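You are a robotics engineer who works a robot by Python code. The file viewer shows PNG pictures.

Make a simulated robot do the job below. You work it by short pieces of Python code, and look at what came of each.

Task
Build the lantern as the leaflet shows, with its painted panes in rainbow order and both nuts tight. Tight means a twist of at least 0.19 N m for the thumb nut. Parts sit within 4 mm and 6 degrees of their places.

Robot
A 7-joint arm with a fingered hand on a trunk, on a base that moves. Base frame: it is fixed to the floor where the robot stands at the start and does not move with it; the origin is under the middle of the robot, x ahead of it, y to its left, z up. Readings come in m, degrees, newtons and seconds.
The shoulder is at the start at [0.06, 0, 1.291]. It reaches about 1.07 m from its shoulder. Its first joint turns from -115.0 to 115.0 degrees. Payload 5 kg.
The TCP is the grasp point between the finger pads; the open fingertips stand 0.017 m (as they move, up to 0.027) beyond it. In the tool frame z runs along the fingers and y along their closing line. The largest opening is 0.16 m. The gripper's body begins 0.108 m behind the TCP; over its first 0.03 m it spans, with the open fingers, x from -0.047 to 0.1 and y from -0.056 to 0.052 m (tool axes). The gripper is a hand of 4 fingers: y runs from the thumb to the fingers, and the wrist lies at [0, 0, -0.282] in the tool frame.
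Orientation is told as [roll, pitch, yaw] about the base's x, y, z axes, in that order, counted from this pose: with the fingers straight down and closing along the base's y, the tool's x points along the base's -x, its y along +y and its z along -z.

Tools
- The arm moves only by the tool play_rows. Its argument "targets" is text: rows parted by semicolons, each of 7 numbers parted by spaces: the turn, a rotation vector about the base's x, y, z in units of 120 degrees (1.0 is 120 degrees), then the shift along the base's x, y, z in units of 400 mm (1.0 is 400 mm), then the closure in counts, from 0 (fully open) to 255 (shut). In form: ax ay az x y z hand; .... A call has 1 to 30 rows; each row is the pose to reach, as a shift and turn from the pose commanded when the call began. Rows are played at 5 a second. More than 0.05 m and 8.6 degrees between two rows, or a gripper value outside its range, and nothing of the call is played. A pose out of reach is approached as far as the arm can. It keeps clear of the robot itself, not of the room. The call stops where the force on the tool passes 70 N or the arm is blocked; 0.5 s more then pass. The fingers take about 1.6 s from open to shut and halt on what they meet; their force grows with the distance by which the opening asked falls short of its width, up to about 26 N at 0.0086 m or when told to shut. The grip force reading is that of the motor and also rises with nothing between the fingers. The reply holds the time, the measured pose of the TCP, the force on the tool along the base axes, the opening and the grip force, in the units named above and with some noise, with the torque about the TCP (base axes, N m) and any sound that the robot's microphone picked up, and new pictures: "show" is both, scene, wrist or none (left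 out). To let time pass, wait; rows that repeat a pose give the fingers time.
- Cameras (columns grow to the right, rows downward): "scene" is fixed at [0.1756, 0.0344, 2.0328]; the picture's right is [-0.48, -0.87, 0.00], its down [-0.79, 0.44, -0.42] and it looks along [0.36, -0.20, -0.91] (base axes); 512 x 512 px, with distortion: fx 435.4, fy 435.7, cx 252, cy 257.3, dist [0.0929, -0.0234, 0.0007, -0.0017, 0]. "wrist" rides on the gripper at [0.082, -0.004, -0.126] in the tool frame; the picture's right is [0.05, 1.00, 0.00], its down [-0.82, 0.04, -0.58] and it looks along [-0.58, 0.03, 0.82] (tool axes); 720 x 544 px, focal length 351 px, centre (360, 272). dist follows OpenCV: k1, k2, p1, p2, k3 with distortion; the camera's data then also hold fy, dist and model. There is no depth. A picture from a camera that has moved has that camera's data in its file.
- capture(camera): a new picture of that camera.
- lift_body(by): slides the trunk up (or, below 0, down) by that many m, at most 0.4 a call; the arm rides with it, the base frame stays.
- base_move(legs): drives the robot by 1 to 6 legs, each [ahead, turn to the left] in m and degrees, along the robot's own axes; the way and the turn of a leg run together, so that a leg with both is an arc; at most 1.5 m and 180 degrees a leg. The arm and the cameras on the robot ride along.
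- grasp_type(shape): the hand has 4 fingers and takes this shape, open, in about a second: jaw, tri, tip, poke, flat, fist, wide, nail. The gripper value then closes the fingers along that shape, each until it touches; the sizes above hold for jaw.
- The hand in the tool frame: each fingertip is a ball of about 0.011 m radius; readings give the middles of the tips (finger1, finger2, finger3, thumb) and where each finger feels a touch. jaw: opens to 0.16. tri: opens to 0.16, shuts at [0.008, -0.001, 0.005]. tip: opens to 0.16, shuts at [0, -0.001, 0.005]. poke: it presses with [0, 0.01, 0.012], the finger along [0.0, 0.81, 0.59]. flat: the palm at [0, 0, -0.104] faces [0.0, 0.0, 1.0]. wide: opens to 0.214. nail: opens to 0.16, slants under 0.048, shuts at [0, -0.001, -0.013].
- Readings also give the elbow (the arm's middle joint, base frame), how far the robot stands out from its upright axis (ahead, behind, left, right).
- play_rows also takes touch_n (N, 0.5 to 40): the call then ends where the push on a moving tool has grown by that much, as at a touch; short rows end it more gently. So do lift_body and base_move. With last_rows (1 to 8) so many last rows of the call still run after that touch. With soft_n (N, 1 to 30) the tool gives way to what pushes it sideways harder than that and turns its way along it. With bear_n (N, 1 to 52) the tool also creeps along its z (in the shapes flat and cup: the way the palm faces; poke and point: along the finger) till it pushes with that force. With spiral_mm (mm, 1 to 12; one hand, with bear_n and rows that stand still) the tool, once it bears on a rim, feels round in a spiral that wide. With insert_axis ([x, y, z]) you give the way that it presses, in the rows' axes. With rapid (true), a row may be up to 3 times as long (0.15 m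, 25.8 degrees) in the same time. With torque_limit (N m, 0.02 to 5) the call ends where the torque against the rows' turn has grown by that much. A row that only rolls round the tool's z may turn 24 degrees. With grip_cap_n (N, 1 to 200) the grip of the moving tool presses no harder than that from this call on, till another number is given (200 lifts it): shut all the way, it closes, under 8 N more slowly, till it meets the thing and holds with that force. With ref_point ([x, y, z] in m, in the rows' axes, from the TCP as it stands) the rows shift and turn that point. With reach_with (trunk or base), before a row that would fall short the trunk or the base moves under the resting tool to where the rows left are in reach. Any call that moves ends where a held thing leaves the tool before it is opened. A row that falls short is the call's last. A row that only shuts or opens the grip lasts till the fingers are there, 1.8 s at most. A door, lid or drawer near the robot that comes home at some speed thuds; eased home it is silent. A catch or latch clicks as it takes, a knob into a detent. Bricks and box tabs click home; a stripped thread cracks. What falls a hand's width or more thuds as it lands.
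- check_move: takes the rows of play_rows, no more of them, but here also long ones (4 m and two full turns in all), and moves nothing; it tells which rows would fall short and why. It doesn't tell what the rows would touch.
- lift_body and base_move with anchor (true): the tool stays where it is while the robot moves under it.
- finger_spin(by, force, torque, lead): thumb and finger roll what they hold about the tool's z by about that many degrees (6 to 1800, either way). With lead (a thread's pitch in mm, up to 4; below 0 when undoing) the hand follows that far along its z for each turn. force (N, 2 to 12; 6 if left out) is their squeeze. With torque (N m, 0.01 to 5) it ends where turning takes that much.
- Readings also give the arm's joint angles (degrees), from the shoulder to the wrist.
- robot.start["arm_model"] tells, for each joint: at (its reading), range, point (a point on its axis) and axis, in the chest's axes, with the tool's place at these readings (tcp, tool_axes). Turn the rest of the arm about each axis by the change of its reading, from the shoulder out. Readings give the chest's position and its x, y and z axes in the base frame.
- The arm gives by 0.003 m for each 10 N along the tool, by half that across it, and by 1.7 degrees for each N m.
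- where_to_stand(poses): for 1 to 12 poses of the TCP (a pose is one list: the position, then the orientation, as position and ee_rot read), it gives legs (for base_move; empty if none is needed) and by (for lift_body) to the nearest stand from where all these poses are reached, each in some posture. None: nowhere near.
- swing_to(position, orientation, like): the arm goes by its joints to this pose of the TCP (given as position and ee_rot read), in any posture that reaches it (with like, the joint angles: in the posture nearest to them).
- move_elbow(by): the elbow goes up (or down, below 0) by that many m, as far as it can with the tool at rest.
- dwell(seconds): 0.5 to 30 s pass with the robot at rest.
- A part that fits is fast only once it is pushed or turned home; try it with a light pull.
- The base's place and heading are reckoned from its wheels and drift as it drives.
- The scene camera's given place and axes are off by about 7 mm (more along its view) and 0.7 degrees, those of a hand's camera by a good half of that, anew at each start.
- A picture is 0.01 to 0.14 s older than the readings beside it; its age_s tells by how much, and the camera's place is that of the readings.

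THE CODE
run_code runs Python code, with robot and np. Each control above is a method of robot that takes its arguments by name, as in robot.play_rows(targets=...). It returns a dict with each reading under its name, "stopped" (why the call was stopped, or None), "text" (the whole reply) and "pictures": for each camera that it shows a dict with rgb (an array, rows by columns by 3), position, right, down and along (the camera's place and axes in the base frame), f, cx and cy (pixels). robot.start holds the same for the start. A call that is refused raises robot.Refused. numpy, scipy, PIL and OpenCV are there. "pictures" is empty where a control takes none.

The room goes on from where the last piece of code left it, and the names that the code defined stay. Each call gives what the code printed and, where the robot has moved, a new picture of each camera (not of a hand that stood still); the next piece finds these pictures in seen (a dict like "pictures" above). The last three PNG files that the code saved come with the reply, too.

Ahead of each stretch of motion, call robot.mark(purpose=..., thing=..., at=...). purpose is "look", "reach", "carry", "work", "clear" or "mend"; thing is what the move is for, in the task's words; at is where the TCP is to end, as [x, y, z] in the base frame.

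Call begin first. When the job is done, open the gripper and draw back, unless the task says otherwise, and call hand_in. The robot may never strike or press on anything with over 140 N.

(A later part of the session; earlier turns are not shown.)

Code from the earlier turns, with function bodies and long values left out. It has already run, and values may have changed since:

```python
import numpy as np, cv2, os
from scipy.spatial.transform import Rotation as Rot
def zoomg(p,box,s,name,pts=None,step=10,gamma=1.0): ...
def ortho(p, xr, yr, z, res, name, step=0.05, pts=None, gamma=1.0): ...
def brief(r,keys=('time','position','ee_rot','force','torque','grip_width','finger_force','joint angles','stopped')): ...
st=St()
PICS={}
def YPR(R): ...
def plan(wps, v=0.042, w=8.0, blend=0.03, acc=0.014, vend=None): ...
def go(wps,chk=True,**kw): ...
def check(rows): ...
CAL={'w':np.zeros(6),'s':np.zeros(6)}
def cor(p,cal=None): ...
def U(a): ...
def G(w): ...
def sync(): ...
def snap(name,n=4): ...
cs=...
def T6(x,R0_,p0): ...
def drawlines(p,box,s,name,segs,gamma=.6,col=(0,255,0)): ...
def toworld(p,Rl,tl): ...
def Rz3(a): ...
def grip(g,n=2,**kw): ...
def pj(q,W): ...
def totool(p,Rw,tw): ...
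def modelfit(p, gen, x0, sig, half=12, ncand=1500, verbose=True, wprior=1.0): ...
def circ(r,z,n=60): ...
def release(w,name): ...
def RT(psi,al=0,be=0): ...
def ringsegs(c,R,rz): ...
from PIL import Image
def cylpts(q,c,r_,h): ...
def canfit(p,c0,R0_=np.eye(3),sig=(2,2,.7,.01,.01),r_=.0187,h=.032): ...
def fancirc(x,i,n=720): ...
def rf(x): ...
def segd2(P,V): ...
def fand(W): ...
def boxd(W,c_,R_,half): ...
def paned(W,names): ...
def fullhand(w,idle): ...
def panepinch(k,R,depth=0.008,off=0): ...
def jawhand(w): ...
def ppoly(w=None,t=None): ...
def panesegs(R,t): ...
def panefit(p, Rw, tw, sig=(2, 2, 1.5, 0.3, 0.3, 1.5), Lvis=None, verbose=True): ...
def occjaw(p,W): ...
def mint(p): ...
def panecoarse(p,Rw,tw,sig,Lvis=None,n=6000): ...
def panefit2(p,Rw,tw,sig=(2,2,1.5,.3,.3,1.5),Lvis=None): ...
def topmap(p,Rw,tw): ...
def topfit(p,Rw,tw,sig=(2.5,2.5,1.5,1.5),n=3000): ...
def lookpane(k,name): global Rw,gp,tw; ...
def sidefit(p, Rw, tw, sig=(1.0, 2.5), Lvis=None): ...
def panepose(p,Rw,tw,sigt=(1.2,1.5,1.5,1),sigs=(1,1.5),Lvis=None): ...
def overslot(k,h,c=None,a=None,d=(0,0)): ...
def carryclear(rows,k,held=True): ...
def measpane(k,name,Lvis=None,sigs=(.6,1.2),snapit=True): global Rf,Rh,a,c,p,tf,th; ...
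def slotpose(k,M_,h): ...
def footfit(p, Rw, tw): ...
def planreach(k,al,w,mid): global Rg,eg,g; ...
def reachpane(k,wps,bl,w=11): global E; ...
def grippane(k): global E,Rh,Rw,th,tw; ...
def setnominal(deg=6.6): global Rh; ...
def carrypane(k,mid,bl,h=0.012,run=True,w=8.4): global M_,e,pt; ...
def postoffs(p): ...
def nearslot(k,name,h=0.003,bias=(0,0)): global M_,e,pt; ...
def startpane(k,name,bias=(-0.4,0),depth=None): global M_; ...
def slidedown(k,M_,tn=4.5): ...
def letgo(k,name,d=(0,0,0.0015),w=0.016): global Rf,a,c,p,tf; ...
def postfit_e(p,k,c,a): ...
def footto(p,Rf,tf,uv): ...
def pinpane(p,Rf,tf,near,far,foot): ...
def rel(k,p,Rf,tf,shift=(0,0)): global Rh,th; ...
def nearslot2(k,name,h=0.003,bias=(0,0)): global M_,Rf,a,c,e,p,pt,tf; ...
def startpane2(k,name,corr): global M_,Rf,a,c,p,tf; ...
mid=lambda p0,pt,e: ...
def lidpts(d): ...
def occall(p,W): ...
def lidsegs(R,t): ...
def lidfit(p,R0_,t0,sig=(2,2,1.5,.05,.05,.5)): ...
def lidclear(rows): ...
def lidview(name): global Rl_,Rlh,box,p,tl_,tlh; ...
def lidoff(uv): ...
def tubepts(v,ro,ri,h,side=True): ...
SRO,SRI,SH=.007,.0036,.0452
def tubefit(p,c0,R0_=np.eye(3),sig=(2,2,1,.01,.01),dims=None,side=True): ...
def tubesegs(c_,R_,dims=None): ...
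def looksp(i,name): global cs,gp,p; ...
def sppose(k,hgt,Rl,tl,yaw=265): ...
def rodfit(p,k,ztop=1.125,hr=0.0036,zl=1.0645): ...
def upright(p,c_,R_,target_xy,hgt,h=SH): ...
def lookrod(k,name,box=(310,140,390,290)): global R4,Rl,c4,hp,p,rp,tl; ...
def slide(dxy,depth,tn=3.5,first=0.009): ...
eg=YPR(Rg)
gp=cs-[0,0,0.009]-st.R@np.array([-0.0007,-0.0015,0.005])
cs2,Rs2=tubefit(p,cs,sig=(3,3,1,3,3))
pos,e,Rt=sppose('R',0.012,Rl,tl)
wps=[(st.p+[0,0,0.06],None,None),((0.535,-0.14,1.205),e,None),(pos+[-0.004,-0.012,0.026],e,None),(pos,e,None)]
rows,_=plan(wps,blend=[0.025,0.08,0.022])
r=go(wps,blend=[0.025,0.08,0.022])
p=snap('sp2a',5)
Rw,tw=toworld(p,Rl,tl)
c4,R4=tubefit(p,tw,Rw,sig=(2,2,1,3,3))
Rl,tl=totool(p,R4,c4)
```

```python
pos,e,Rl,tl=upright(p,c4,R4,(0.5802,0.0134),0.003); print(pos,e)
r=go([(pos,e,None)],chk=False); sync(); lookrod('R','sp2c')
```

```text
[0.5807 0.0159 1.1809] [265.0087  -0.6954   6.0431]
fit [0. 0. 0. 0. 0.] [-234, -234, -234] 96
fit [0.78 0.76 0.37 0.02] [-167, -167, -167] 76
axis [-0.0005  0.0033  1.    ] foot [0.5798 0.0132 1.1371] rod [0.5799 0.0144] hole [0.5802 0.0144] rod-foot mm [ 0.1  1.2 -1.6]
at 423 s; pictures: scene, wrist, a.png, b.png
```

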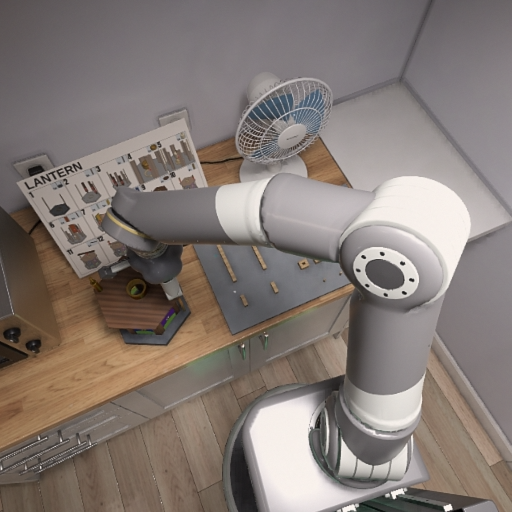

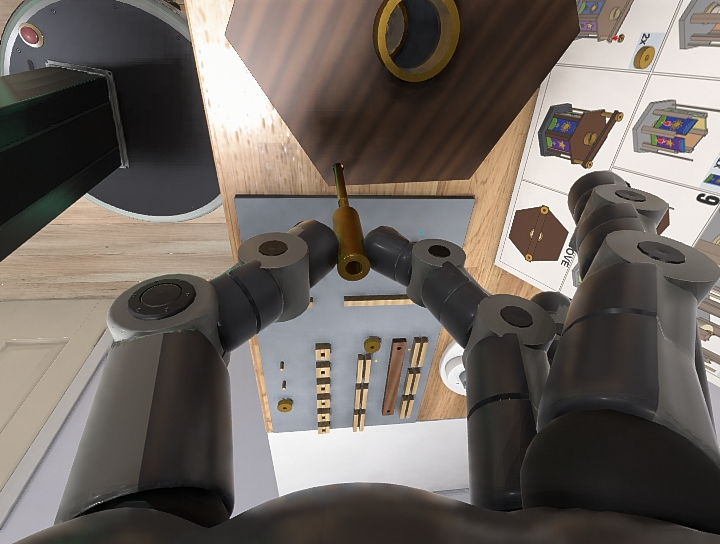

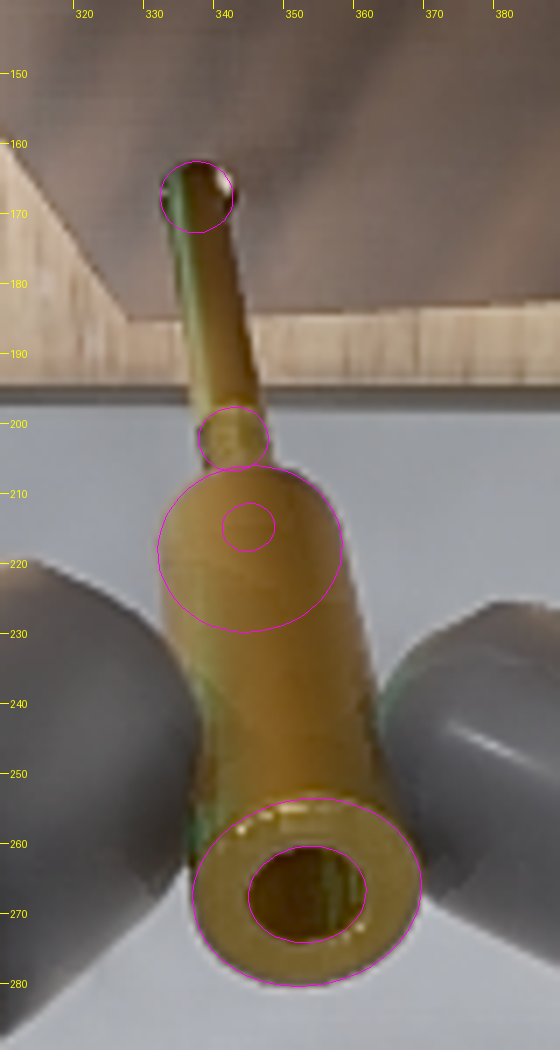

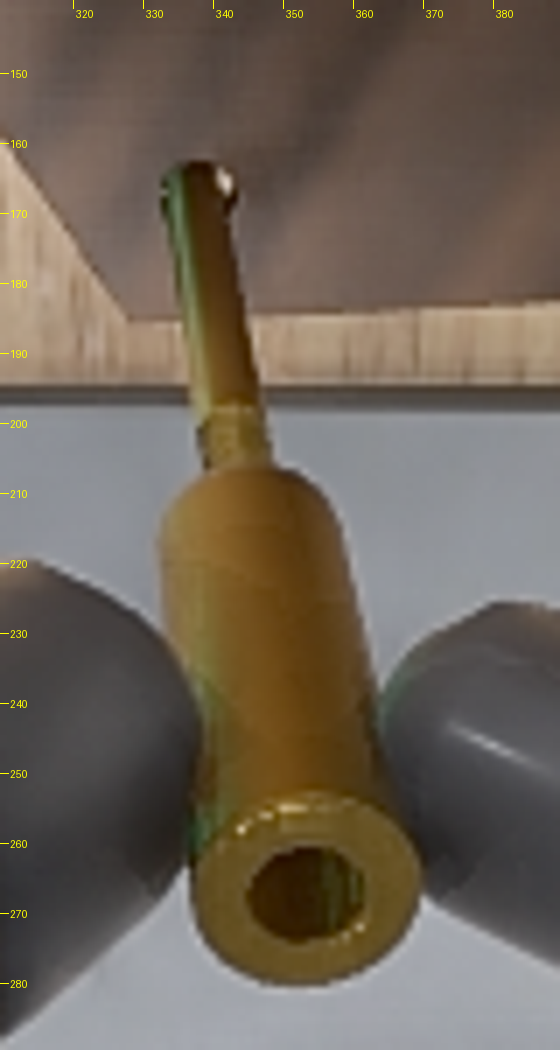

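```python
r=slide(np.array([0.2,0.9])*1e-3,0.072,tn=4.5)
p=snap('sp2d',5); Rw,tw=toworld(p,Rl,tl); c4,R4=tubefit(p,tw,Rw,sig=(1,1,1.5,2,2)); print(c4,R4[:,2],c4+R4@[0,0,-SH])
drawlines(p,(300,160,400,320),6,'a.png',tubesegs(c4,R4),col=(255,0,255))
```

```text
moved [ -1.4  -1.3 -71.6] [0.2, 0.2, -0.4] 3.4 None None
fit [ 0.34  0.01  0.02  0.54 -0.47] [-180, -180, -180] 99
[0.5787 0.0121 1.1107] [-0.0098 -0.0046  0.9999] [0.5792 0.0123 1.0655]
at 427 s; pictures: scene, wrist, a.png
```

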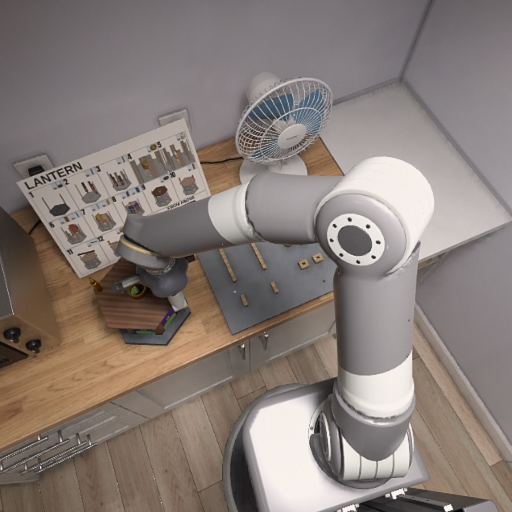

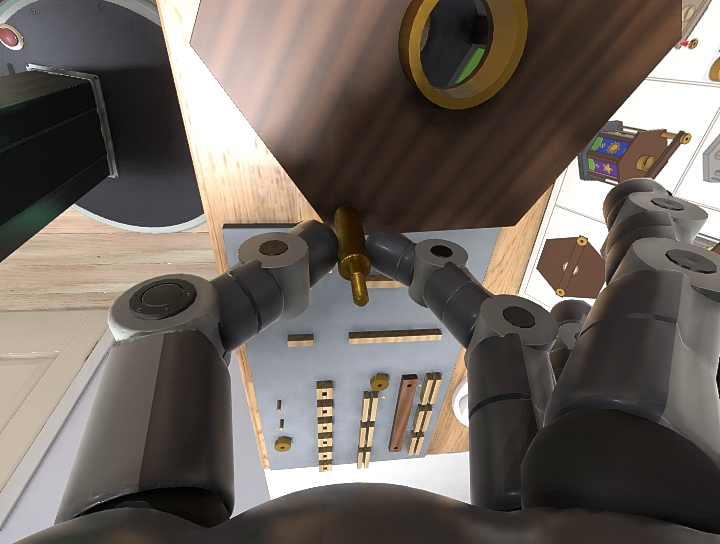

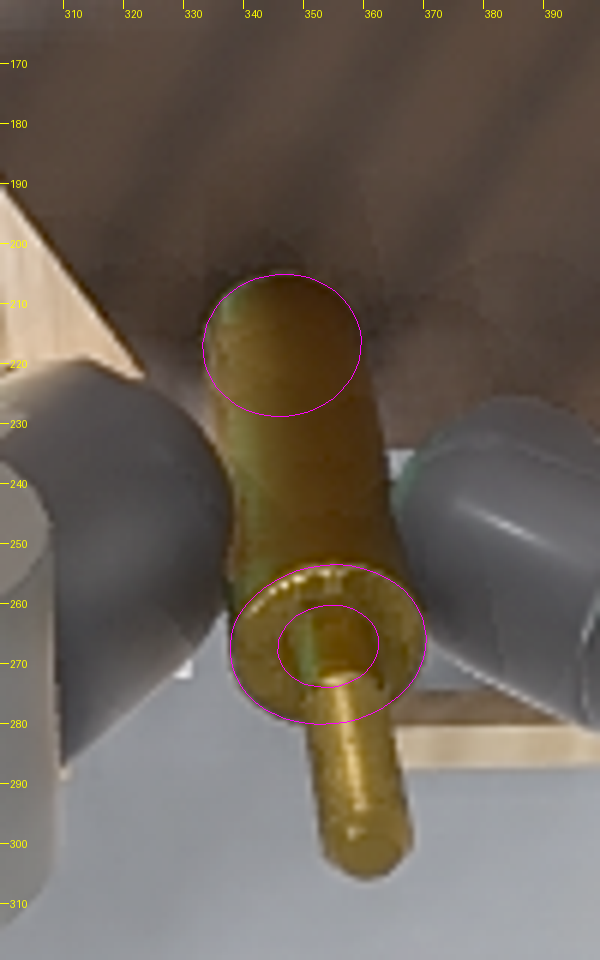

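```python
release(0.03,'spacer sleeve')
bc=np.array([0.654,-0.429,0.9286]); L_=[]
for k,pp in PICS.items():
    if 'tcp' not in pp: continue
    q=cor(pp); d=bc-q['position']; 
    if d@q['along']<0.05: continue
    uv=pj(q,bc)
    if 0<uv[0]<720 and 0<uv[1]<480: L_.append((round(np.linalg.norm(d),3),k,uv.round().tolist(),q['position'].round(2).tolist()))
for l in sorted(L_)[:40]: print(l)
```

```text
released 428.4 0.0289 [0.5, 0.2, 0.0]
(np.float64(0.245), 'g_blue', [264.0, 18.0], [0.68, -0.43, 1.17])
(np.float64(0.255), 'pre_or', [419.0, 107.0], [0.59, -0.38, 1.17])
(np.float64(0.257), 'can1', [26.0, 190.0], [0.47, -0.38, 1.1])
(np.float64(0.257), 'g_or', [415.0, 108.0], [0.6, -0.38, 1.17])
(np.float64(0.261), 'g_red', [272.0, 162.0], [0.68, -0.35, 1.18])
(np.float64(0.268), 'sp2b', [679.0, 238.0], [0.47, -0.32, 1.09])
(np.float64(0.268), 'sp2g', [679.0, 238.0], [0.47, -0.32, 1.09])
(np.float64(0.271), 'pre_blue', [265.0, 20.0], [0.68, -0.43, 1.2])
(np.float64(0.276), 'sp2', [662.0, 225.0], [0.46, -0.33, 1.1])
(np.float64(0.28), 'g_purple', [401.0, 217.0], [0.6, -0.3, 1.17])
(np.float64(0.28), 'pre_red', [274.0, 146.0], [0.68, -0.36, 1.2])
(np.float64(0.284), 'pre4_', [543.0, 101.0], [0.53, -0.38, 1.18])
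(np.float64(0.284), 'pre5_', [572.0, 18.0], [0.53, -0.43, 1.18])
(np.float64(0.287), 'sp1', [643.0, 307.0], [0.47, -0.28, 1.08])
(np.float64(0.287), 'sp1g', [642.0, 307.0], [0.47, -0.28, 1.08])
(np.float64(0.287), 'sp1h', [642.0, 307.0], [0.47, -0.28, 1.08])
(np.float64(0.29), 'inS', [521.0, 152.0], [0.54, -0.34, 1.18])
(np.float64(0.29), 'relS', [521.0, 152.0], [0.54, -0.34, 1.18])
(np.float64(0.292), 'g_yellow', [280.0, 256.0], [0.69, -0.27, 1.17])
(np.float64(0.293), 'g', [518.0, 176.0], [0.54, -0.34, 1.18])
(np.float64(0.293), 'pre3b', [519.0, 176.0], [0.54, -0.34, 1.18])
(np.float64(0.294), 'pre3_', [521.0, 170.0], [0.54, -0.34, 1.18])
(np.float64(0.302), 'nearS', [512.0, 144.0], [0.54, -0.34, 1.19])
(np.float64(0.304), 'pre_purple', [394.0, 203.0], [0.6, -0.3, 1.2])
(np.float64(0.308), 'grip2', [504.0, 225.0], [0.54, -0.29, 1.18])
(np.float64(0.312), 'pre_yellow', [284.0, 245.0], [0.69, -0.27, 1.2])
(np.float64(0.32), 'overS', [501.0, 144.0], [0.54, -0.33, 1.21])
(np.float64(0.326), 'sp0', [584.0, 258.0], [0.47, -0.27, 1.14])
(np.float64(0.337), 'grip1', [254.0, 293.0], [0.46, -0.33, 1.18])
(np.float64(0.337), 'pre1', [252.0, 292.0], [0.46, -0.33, 1.18])
(np.float64(0.338), 'panes0', [401.0, 89.0], [0.59, -0.38, 1.26])
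(np.float64(0.345), 'pre2', [488.0, 202.0], [0.54, -0.29, 1.22])
(np.float64(0.353), 'lid3', [264.0, 457.0], [0.61, -0.12, 1.09])
(np.float64(0.354), 'lid2', [265.0, 457.0], [0.61, -0.12, 1.09])
(np.float64(0.355), 'lid1', [263.0, 456.0], [0.61, -0.11, 1.09])
(np.float64(0.359), 'lid4', [267.0, 445.0], [0.61, -0.11, 1.1])
(np.float64(0.363), 'lid0', [271.0, 432.0], [0.61, -0.12, 1.11])
(np.float64(0.456), 'lift2', [459.0, 160.0], [0.54, -0.29, 1.35])
(np.float64(0.564), 'rel5', [699.0, 354.0], [0.73, 0.07, 1.17])
(np.float64(0.565), 'in5', [701.0, 356.0], [0.73, 0.07, 1.17])
at 428 s; pictures: scene, wrist
```

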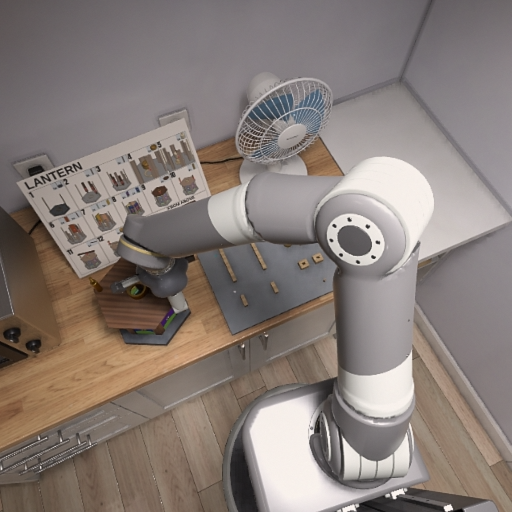

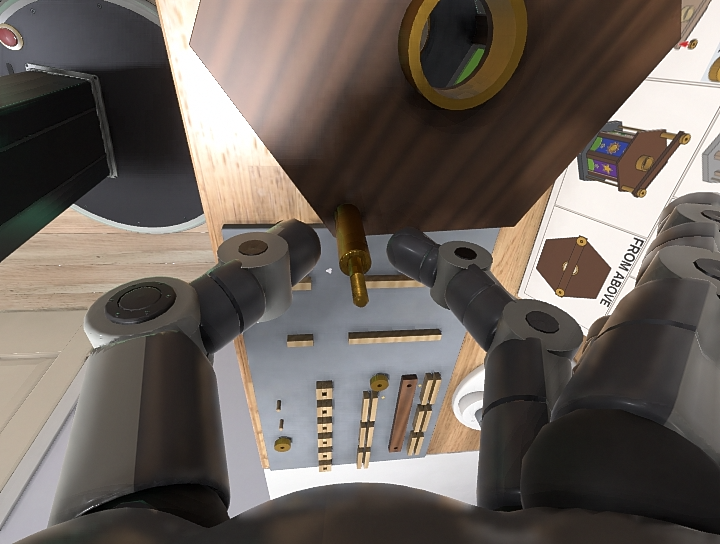

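```python
ims=[]
for k in ('g_red','g_yellow','pre_or','lid3'):
    ortho(cor(PICS[k]),(0.58,0.72),(-0.56,-0.28),0.93,0.00025,'t.png',step=0.02,gamma=.7); ims.append(np.array(Image.open('t.png')))
Image.fromarray(np.vstack(ims[:2])).save('a.png'); Image.fromarray(np.vstack(ims[2:])).save('b.png')
p=snap('sp2r',5); ortho(cor(p),(0.44,0.78),(-0.56,-0.1),0.93,0.0004,'c.png',step=0.02,gamma=.8)
```

```text
at 428 s; pictures: a.png, b.png, c.png
```

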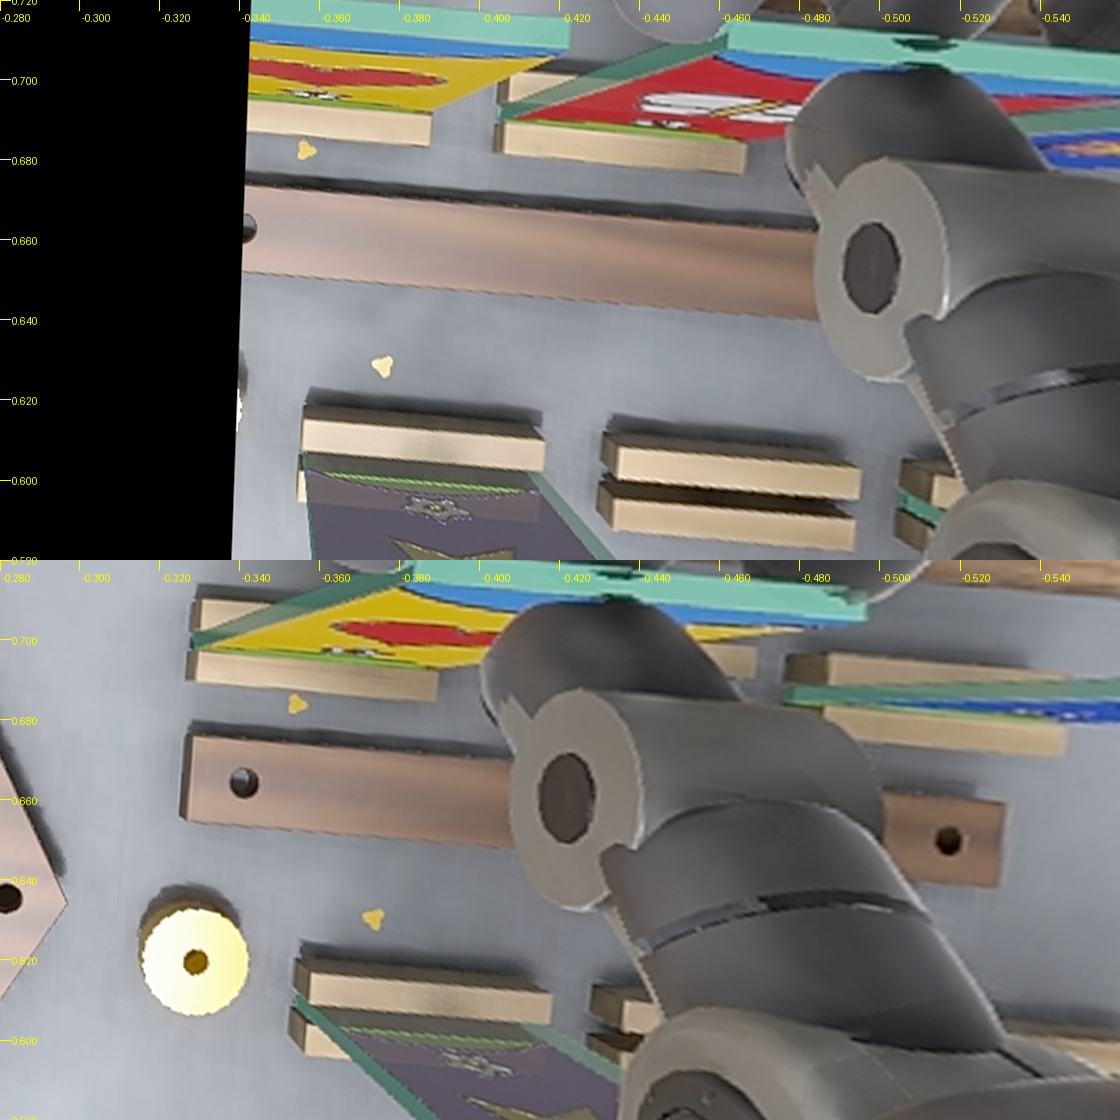

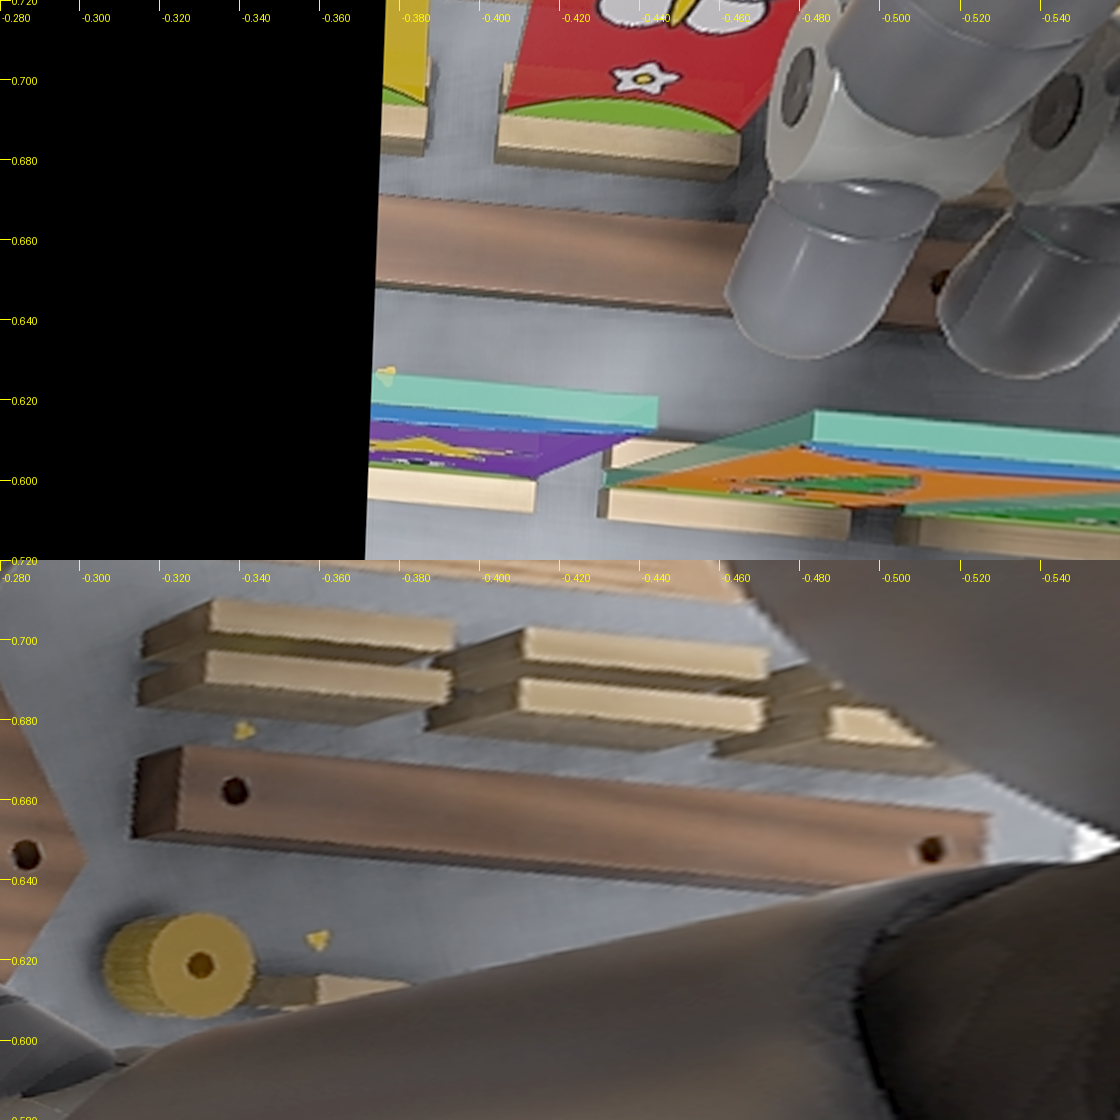

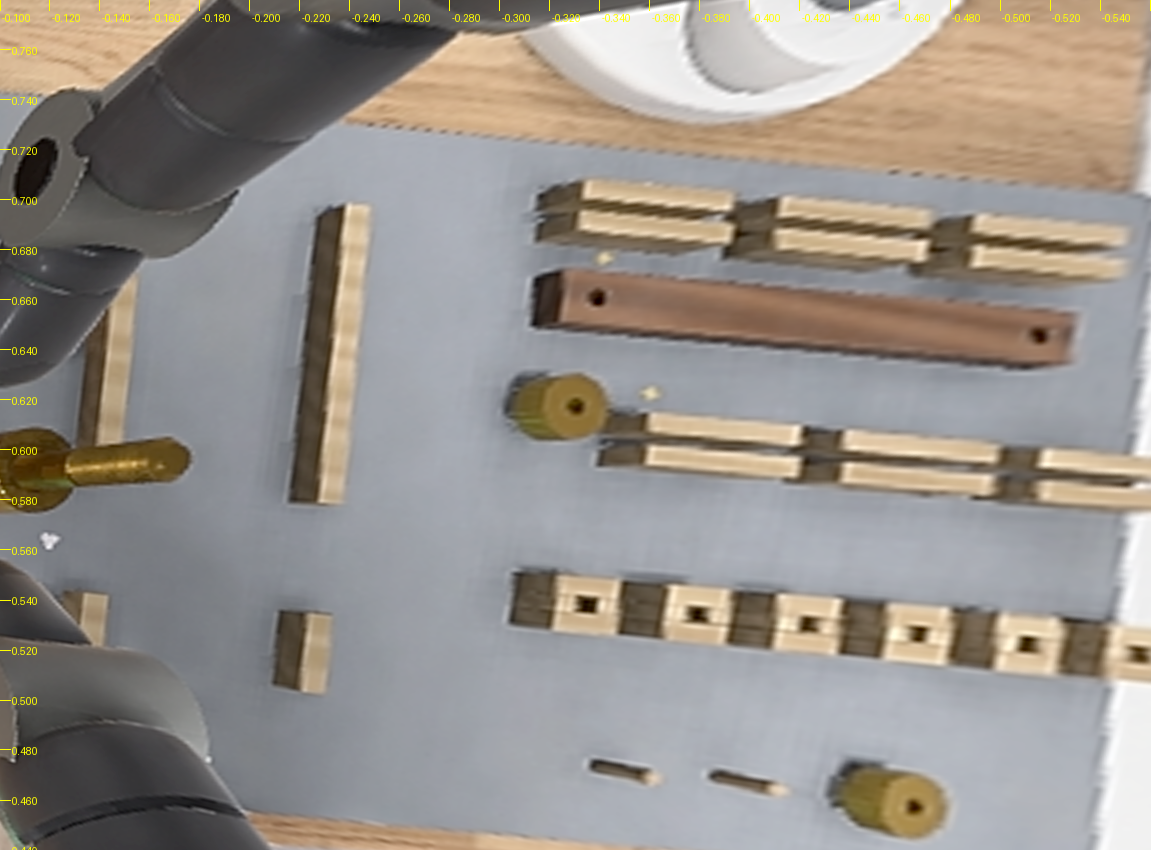

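```python
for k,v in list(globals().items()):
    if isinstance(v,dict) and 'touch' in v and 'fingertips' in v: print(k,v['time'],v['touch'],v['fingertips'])
print(CAL)
L_=[(pp['width'],k) for k,pp in PICS.items() if pp.get('width') is not None]; print(sorted(L_)[::-1][:12])
def balloverlay(k,name):
    pp=PICS[k]; q=cor(pp); t=np.array(pp['tips']); segs=[]
    for i,r_ in zip(range(4),(.0106,.0106,.0106,.0126)):
        C_=pp['Rt']@t[i]+pp['tcp']; d=C_-q['position']; d/=np.linalg.norm(d); a_=np.cross(d,[1,0,0]); a_/=np.linalg.norm(a_); b_=np.cross(d,a_); th_=np.linspace(0,2*np.pi,40)
        segs.append(C_+r_*(np.cos(th_)[:,None]*a_+np.sin(th_)[:,None]*b_))
    drawlines(pp,(100,160,620,330),2.5,name,segs,col=(255,0,255))
balloverlay(sorted(L_)[-1][1],'a.png'); balloverlay('sp2r','b.png')
zoomg(PICS['sp2'],(270,205,460,300),7,'c.png',gamma=.6)
```

```text
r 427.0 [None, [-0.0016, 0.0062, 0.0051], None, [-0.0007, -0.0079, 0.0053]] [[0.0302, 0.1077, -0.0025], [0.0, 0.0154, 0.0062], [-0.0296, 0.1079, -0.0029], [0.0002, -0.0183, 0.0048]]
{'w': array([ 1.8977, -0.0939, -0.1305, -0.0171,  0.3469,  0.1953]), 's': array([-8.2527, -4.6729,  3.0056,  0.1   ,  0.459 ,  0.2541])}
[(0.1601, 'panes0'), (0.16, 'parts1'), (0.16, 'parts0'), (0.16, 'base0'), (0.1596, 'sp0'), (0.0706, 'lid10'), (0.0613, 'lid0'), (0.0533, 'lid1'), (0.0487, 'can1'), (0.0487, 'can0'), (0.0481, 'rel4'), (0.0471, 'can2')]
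at 428 s; pictures: a.png, b.png, c.png
```

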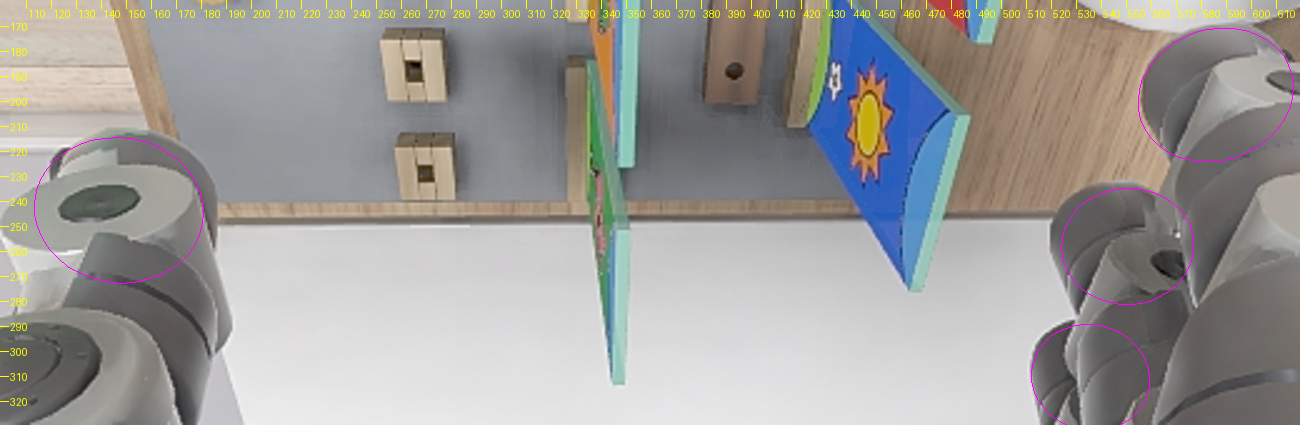

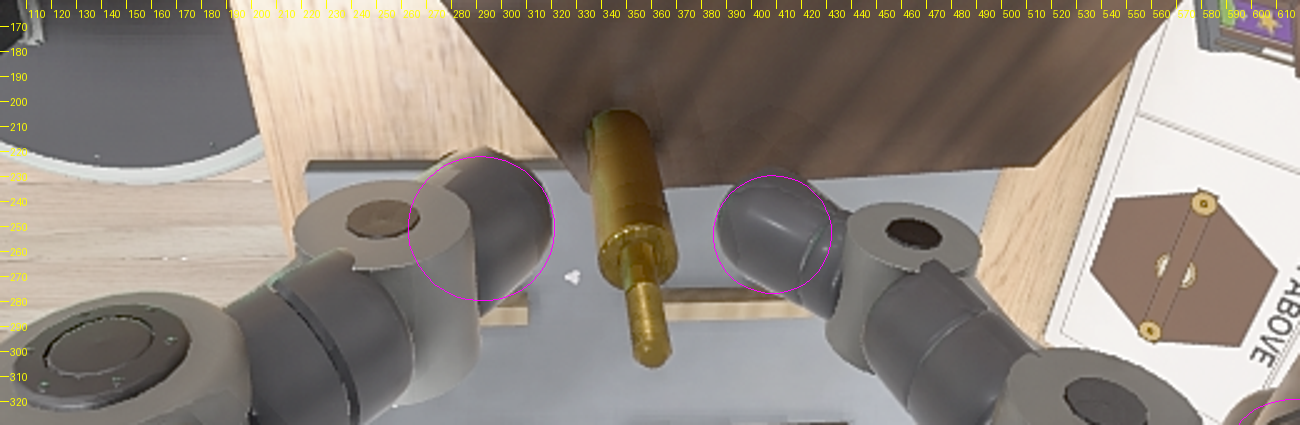

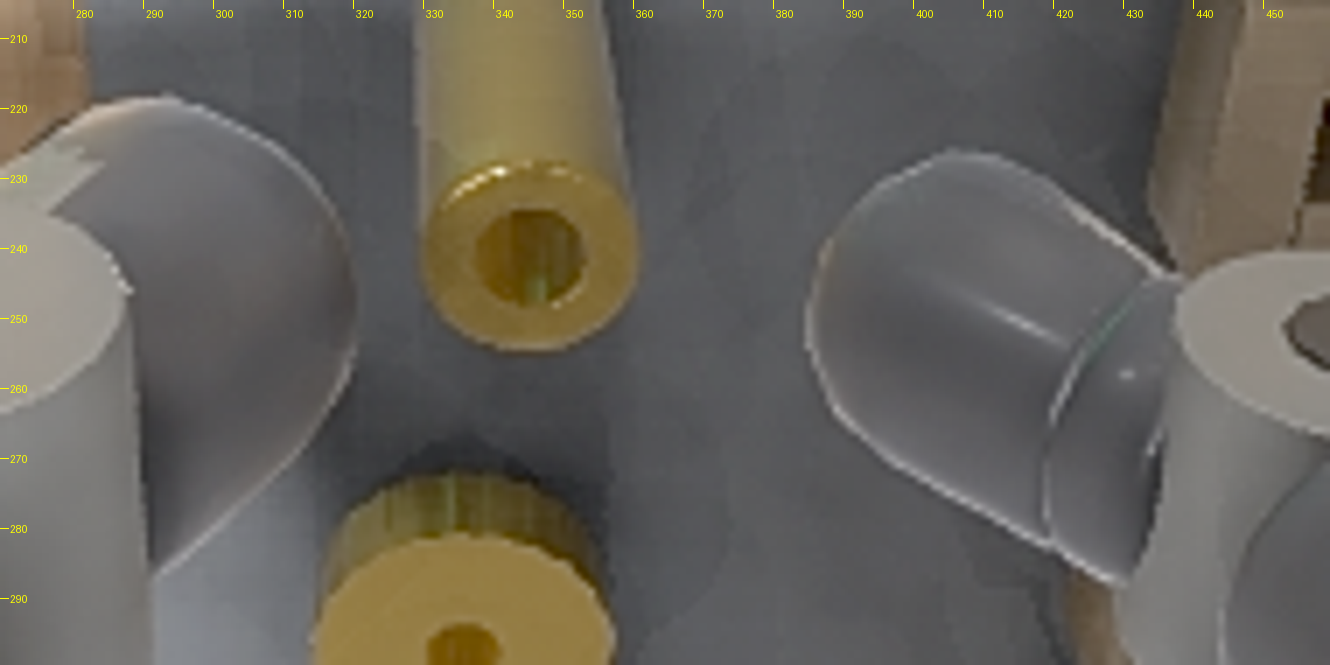

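```python
B0=np.array([0.654,-0.429,0.0]); ES=U(84.9); ET=U(-5.1)
def st2w(s,t,z=0.): return B0+ES*s*1e-3+ET*t*1e-3+[0,0,z]
def w2st(P): d=(np.asarray(P)[...,:2]-B0[:2])*1e3; return np.stack([d@ES[:2],d@ET[:2]],-1)
def linepts(A,B,step=0.004):
    A=np.array(A,float);B=np.array(B,float); n=max(int(np.linalg.norm(B-A)/step),2); f=(np.arange(n)+.5)/n; return A+f[:,None]*(B-A),np.tile((B-A)/np.linalg.norm(B-A),(n,1))
BD=np.array([0.1025,0.011,0.010,0.0037,0.0891])  # half length, half width, thickness, hole r, hole s
def barpts(D,v,ref=None):
    # local x along the bar, origin at the middle of the top; v = camera in the local frame
    ref=BD if ref is None else ref; L,W,T_,hr,hs=D; out=[]
    def ln(A,B,n): A=np.array(A,float);B=np.array(B,float); f=(np.arange(n)+.5)/n; out.append((A+f[:,None]*(B-A),np.tile((B-A)/np.linalg.norm(B-A),(n,1))))
    for s in(-1,1):
        ln((-L,s*W,0),(L,s*W,0),50); ln((s*L,-W,0),(s*L,W,0),14)
        b=circ(hr,0,20); out.append((b[0]+[s*hs,0,0],b[1]))
        if s*v[1]>ref[1]+0.02: ln((-L,s*W,-T_),(L,s*W,-T_),50)
        if s*v[0]>ref[0]+0.02: ln((s*L,-W,-T_),(s*L,W,-T_),14)
    return np.vstack([o[0] for o in out]),np.vstack([o[1] for o in out])
def barsegs(R,t,D=None):
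    L,W,T_,hr,hs=BD if D is None else D
    S=[np.array([(-L,-W,z),(L,-W,z),(L,W,z),(-L,W,z),(-L,-W,z)]) for z in(0,-T_)]+[ringsegs(np.array([s*hs,0,0]),np.eye(3),[(hr,0)])[0] for s in(-1,1)]
    return [s@R.T+t for s in S]
RB0=Rz3(84.9); TB0=np.array([0.654,-0.429,0.928])
for k in ('g_yellow','lid3','sp2r','sp2c','lid0','g_red'):
    pp=PICS[k]; v=RB0.T@(cor(pp)['position']-TB0); P_,_=barpts(BD,v); kk=~occall(pp,P_@RB0.T+TB0)
    def gen(x):
        P,T=barpts(BD+np.r_[x[4:8],0]*1e-3,v); R=Rz3(x[3])@RB0; return P[kk]@R.T+TB0+x[:3]*1e-3,T[kk]@R.T
    print(k,end=' '); x=modelfit(pp,gen,np.zeros(8),(2,2,1,.4,1,.7,1,.3),half=10,ncand=1500)
```

```text
g_yellow fit [ 2.79 -1.29  0.05  0.27  0.29 -0.3  -0.02 -0.41] [-286, -286, -286] 140
lid3 fit [ 1.24 -0.82  0.31  0.16  0.52 -0.19 -0.67 -0.24] [-353, -353, -353] 160
sp2r fit [ 0.01 -0.82  0.41  0.2   0.19 -0.21 -0.43 -0.13] [-537, -537, -537] 232
sp2c fit [ 0.45  0.64 -0.27 -0.3   0.23  0.21 -1.08 -0.17] [-519, -519, -519] 232
lid0 fit [-0.33 -1.11  0.58  0.23  0.43 -0.1  -0.37 -0.26] [-475, -475, -475] 217
g_red fit [ 1.42 -0.02 -0.05  0.09 -0.   -0.16  0.01 -0.  ] [-161, -161, -161] 75
at 428 s; pictures: none, as the robot has not moved
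```

```python
BD=np.array([0.1028,0.0109,0.0098,0.0035,0.0891]); TB0=np.array([0.6552,-0.4299,0.9282]); RB0=Rz3(85.1)
B0=np.r_[TB0[:2],0]; ES=U(85.1); ET=U(-4.9)
def boxsegs(s0,s1,t0,t1,z1,z0=0.918): 
    c_=[(s0,t0),(s1,t0),(s1,t1),(s0,t1),(s0,t0)]; return [np.array([st2w(s,t,z) for s,t in c_]) for z in(z0,z1)]
def boxfit(pp,b,sig=(2,2,2,2,1.5)):
    b=np.array(b,float); cam=w2st(cor(pp)['position'])
    def gen(x):
        s0,s1,t0,t1,h=b+x; E=[((s0,t0,h),(s1,t0,h),24),((s0,t1,h),(s1,t1,h),24),((s0,t0,h),(s0,t1,h),12),((s1,t0,h),(s1,t1,h),12)]
        if cam[0]>b[1]+20: E.append(((s1,t0,0),(s1,t1,0),12))
        if cam[1]<b[2]-20: E.append(((s0,t0,0),(s1,t0,0),24))
        P=[];T=[]
        for A,B,n in E:
            A=st2w(A[0],A[1],.918+A[2]*1e-3);B=st2w(B[0],B[1],.918+B[2]*1e-3); f=(np.arange(n)+.5)/n; P.append(A+f[:,None]*(B-A));T.append(np.tile((B-A)/np.linalg.norm(B-A),(n,1)))
        return np.vstack(P),np.vstack(T)
    return b+modelfit(pp,gen,np.zeros(5),sig,half=8,ncand=1500,verbose=False)
for k in ('sp2r','sp2c','sp1d','lid3','g_yellow'):
    pp=PICS[k]; print(k,'strip',boxfit(pp,(43,103,25,33,14)).round(1),'slat',boxfit(pp,(185,195,-92,28,10)).round(1) if k[:2]=='sp' else '')
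OB=[(43,103,25,46,14),(-35,25,25,46,14),(-113,-53,25,46,14),(9,69,-66,-45,14),(-68,-8,-66,-45,14),(185,195,-92,28,10)]
segs=barsegs(RB0,TB0)+sum([boxsegs(*o[:4],.918+o[4]*1e-3) for o in OB],[])
drawlines(PICS['sp2r'],(300,320,470,470),7,'a.png',segs,col=(255,0,255),gamma=.8)
print(w2st(np.array([0.6182,-0.3275])))
```

```text
sp2r strip [ 42.1 102.8  23.8  32.   13. ] slat [184.  194.1 -92.6  27.2  10.8]
sp2c strip [ 43.5 104.7  24.2  32.6  12.8] slat [185.2 195.7 -92.   23.8   9.7]
sp1d strip [ 43.  103.   23.3  31.4  13.6] slat [190.7 193.6 -93.1  27.3   9.9]
lid3 strip [ 43.3 103.3  24.8  32.8  13.6] slat 
g_yellow strip [ 44.  104.   25.8  33.4  13.5] slat 
[ 98.8653 -45.6115]
at 428 s; pictures: a.png
```

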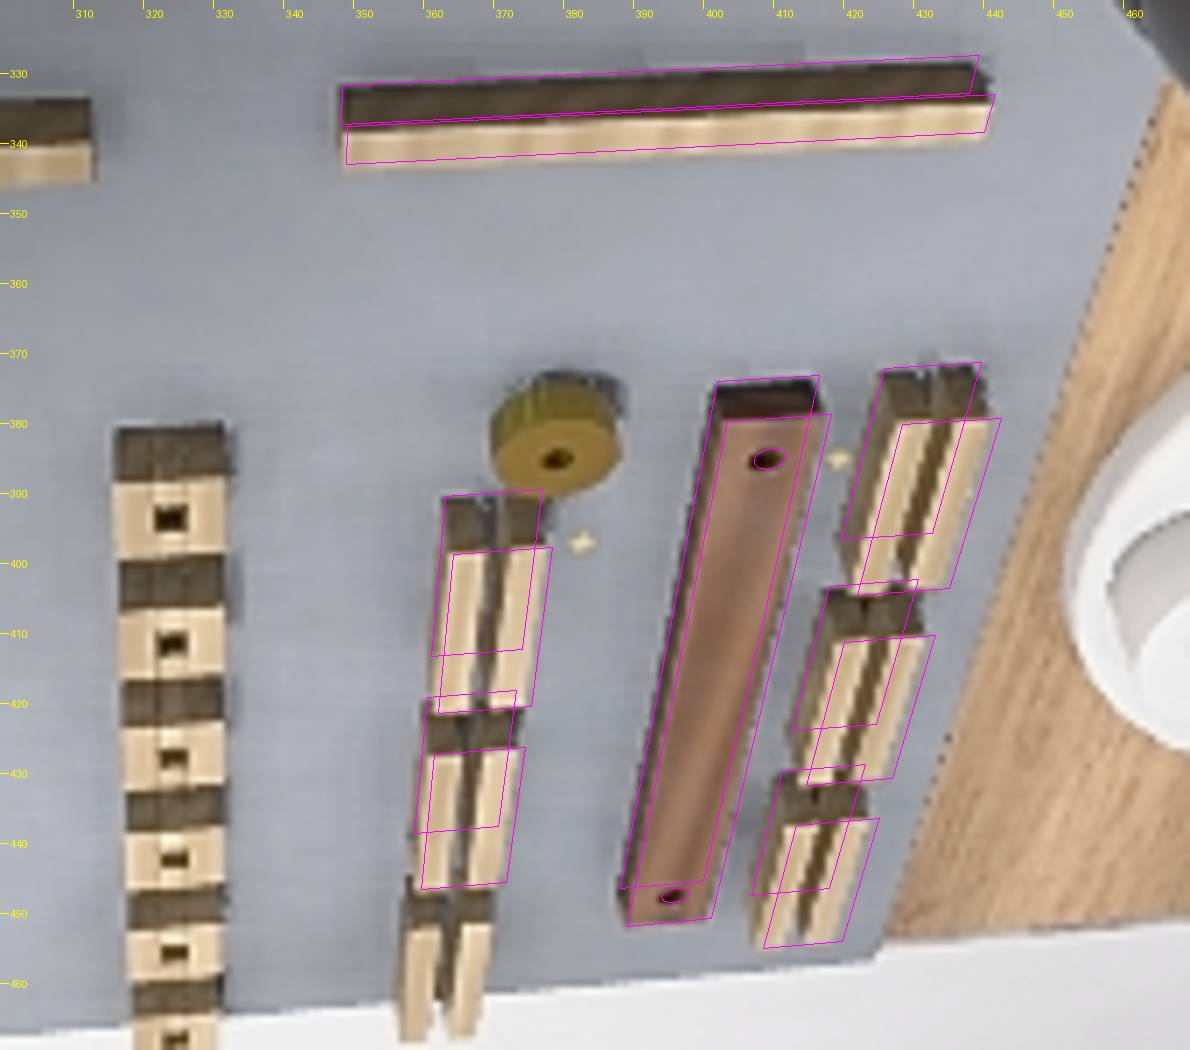

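```python
for be in(-2,2):
    Rd=RT(265.1,7.5,be); print(be,[(Rd@np.array(v)).round(1).tolist() for v in([30,35.6,6],[0,35.6,6],[-30,35.6,6],[0,-37.8,4])])
OB=[(43,103.3,24.5,45.5,14),(-35,25,24.5,45.5,14),(-113,-53,24.5,45.5,14),(9,69,-67,-46,14),(-68,-8,-67,-46,14),(184.5,195,-92,27.5,10.5),(78,104,-135,-108,14),(34,60,-135,-108,14)]
NUT1=np.array([0.6182,-0.3275,0.931])
def matclear(pp,R_,w,H=None):
    H=jawhand(w) if H is None else H; W=H[:,:3]@R_.T*1e-3+pp; r_=H[:,3]*1e-3; o=[]
    for s0,s1,t0,t1,h in OB: o.append((boxd(W,st2w((s0+s1)/2,(t0+t1)/2,.918+h/2e3),RB0,np.array([s1-s0,t1-t0,h])/2e3)-r_).min()*1e3)
    dr=np.maximum(np.hypot(*(W[:,:2]-NUT1[:2]).T)-.0135,0); dz=np.maximum(W[:,2]-.931,0); o.append((np.hypot(dr,dz)-r_).min()*1e3); o.append((fand(W)-r_).min()*1e3)
    return np.round(o,1)
be=2 if (RT(265.1,7.5,2)@[30,0,0])[2]<0 else -2
F1=np.array([.030,.0356,.006])
for f in(0,.25,.5,.75,1):
    Rd=RT(265.1-3.5*f,7.5,be); pp=st2w(89.1+80.4*f,16.5*f,0.9282+0.0095)-Rd@F1; print(f,pp,matclear(pp,Rd,50))
Rg=RT(261.6,-2,0)
for w in(32,18): print(w,matclear(st2w(148.5,15.2,0.918+0.017),Rg,w))
```

```text
-2 [[36.9, 26.6, -11.6], [34.4, -3.3, -10.6], [31.8, -33.2, -9.5], [-37.9, 3.3, 1.0]]
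2 [[37.0, 27.3, -9.5], [34.4, -2.6, -10.6], [31.9, -32.5, -11.6], [-37.9, 3.2, 1.0]]
0 [ 0.6259 -0.3677  0.9493] [ 9.  11.  72.7  6.5 49.  85.2 31.4 27.3 23.1 54.2]
0.25 [ 0.6313 -0.3474  0.9493] [ 7.5 18.7 92.1  9.2 65.2 65.2 30.6 35.4 12.4 52. ]
0.5 [ 0.6368 -0.3272  0.9493] [  5.2  35.6 111.8  25.1  83.1  45.3  34.   50.1   7.7  50.5]
0.75 [ 0.6422 -0.3069  0.9493] [  4.7  54.5 131.5  44.6 101.9  25.6  41.   67.9  12.2  50.6]
1 [ 0.6477 -0.2867  0.9493] [  4.   73.9 151.2  61.3 121.1   6.9  54.5  86.7  26.2  51.8]
32 [  2.8  80.7 158.4  71.2 141.1   7.4  72.3 100.2  29.6  53.8]
18 [  3.3  80.5 158.4  72.2 137.6   1.2  74.5 101.7  31.5  53.8]
at 428 s; pictures: none, as the robot has not moved
```

```python
Rd=RT(265.1,7.5,-1.5); ed=YPR(Rd); ed[0]=265.1
pd=st2w(89.1,0,0.9282+0.011)-Rd@F1; hov=pd+[0,0,0.02]
mid=np.array([0.59,-0.12,1.17])
wps=[(st.p+[0,0,0.075],None,G(0.04)),(mid,265,G(0.09))]
rows,_=plan(wps,blend=0.025); print([q_[0].round(3).tolist() for q_ in rows])
r=go(wps,blend=0.025)
robot.mark(purpose='reach',thing='handle bar',at=list(pd))
r=robot.grasp_type(shape='jaw'); st.last=r; st.g=0; sync(); print(r['time'],r['fingertips'])
p=snap('bar0',4)
wps=[(hov+[-0.003,0.02,0.05],ed,G(0.05)),(hov,ed,None)]
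rows,_=plan(wps,blend=0.04); print(len(rows),check(rows)); print(np.min([matclear(q_[0],q_[1],160*(1-q_[2]/255)+30) for q_ in rows],0))
r=go(wps,blend=0.04); sync(); brief(r); print(r['fingertips'])
def barfit(p,R0_,t0,sig=(2,2,1,.05,.05,.5),half=12):
    v=R0_.T@(cor(p)['position']-t0); P,T=barpts(BD,v); k=~occall(p,P@R0_.T+t0); P,T=P[k],T[k]
    def gen(x): R,t=T6(x,R0_,t0); return P@R.T+t,T@R.T
    x=modelfit(p,gen,np.zeros(6),sig,half=half,ncand=2000); return T6(x,R0_,t0)
p=snap('bar1',5); Rb,tb=barfit(p,RB0,TB0); print(tb,w2st(tb),w2st(tb+Rb@[BD[4],0,0]))
drawlines(p,(250,60,560,400),3,'a.png',barsegs(Rb,tb)+sum([boxsegs(*o[:4],.918+o[4]*1e-3) for o in OB],[]),col=(255,0,255))
```

```text
[[0.579, 0.015, 1.117], [0.579, 0.015, 1.139], [0.579, 0.012, 1.172], [0.582, -0.021, 1.179], [0.585, -0.056, 1.176], [0.587, -0.089, 1.173], [0.589, -0.111, 1.171], [0.59, -0.12, 1.17]]
431.4 [[0.0307, 0.092, 0.0063], [-0.0002, 0.089, 0.0067], [-0.0313, 0.0911, 0.0059], [0.0002, -0.0893, 0.0048]]
11 every row is in reach
fingertips at the last pose, as now bent (base frame): [[0.717, -0.344, 0.953], [0.711, -0.374, 0.953], [0.711, -0.404, 0.955], [0.535, -0.358, 0.979]]
[16.3 18.1 76.2 33.6 65.5 88.7 37.3 33.7 43.9 57. ]
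{'time': 434.1, 'position': [0.6227, -0.3652, 0.9736], 'ee_rot': [-7.6, -1.1, -95.0], 'force': [0.2, 0.1, 0.0], 'torque': [0.0, -0.02, 0.0], 'grip_width': 0.0545, 'finger_force': 5.1, 'joint angles': [37.4, 52.7, 38.1, 96.8, -59.3, 62.8, -4.9], 'stopped': None}
[[0.03, 0.0354, 0.0055], [0.0, 0.035, 0.0061], [-0.03, 0.0357, 0.0079], [0.0005, -0.0429, 0.0044]]
fit [-0.01  0.58  0.76 -0.   -0.    0.2 ] [-281, -281, -281] 136
[ 0.6546 -0.4299  0.929 ] [-0.0094 -0.5753] [89.09   -0.8822]
at 434 s; pictures: scene, wrist, a.png
```

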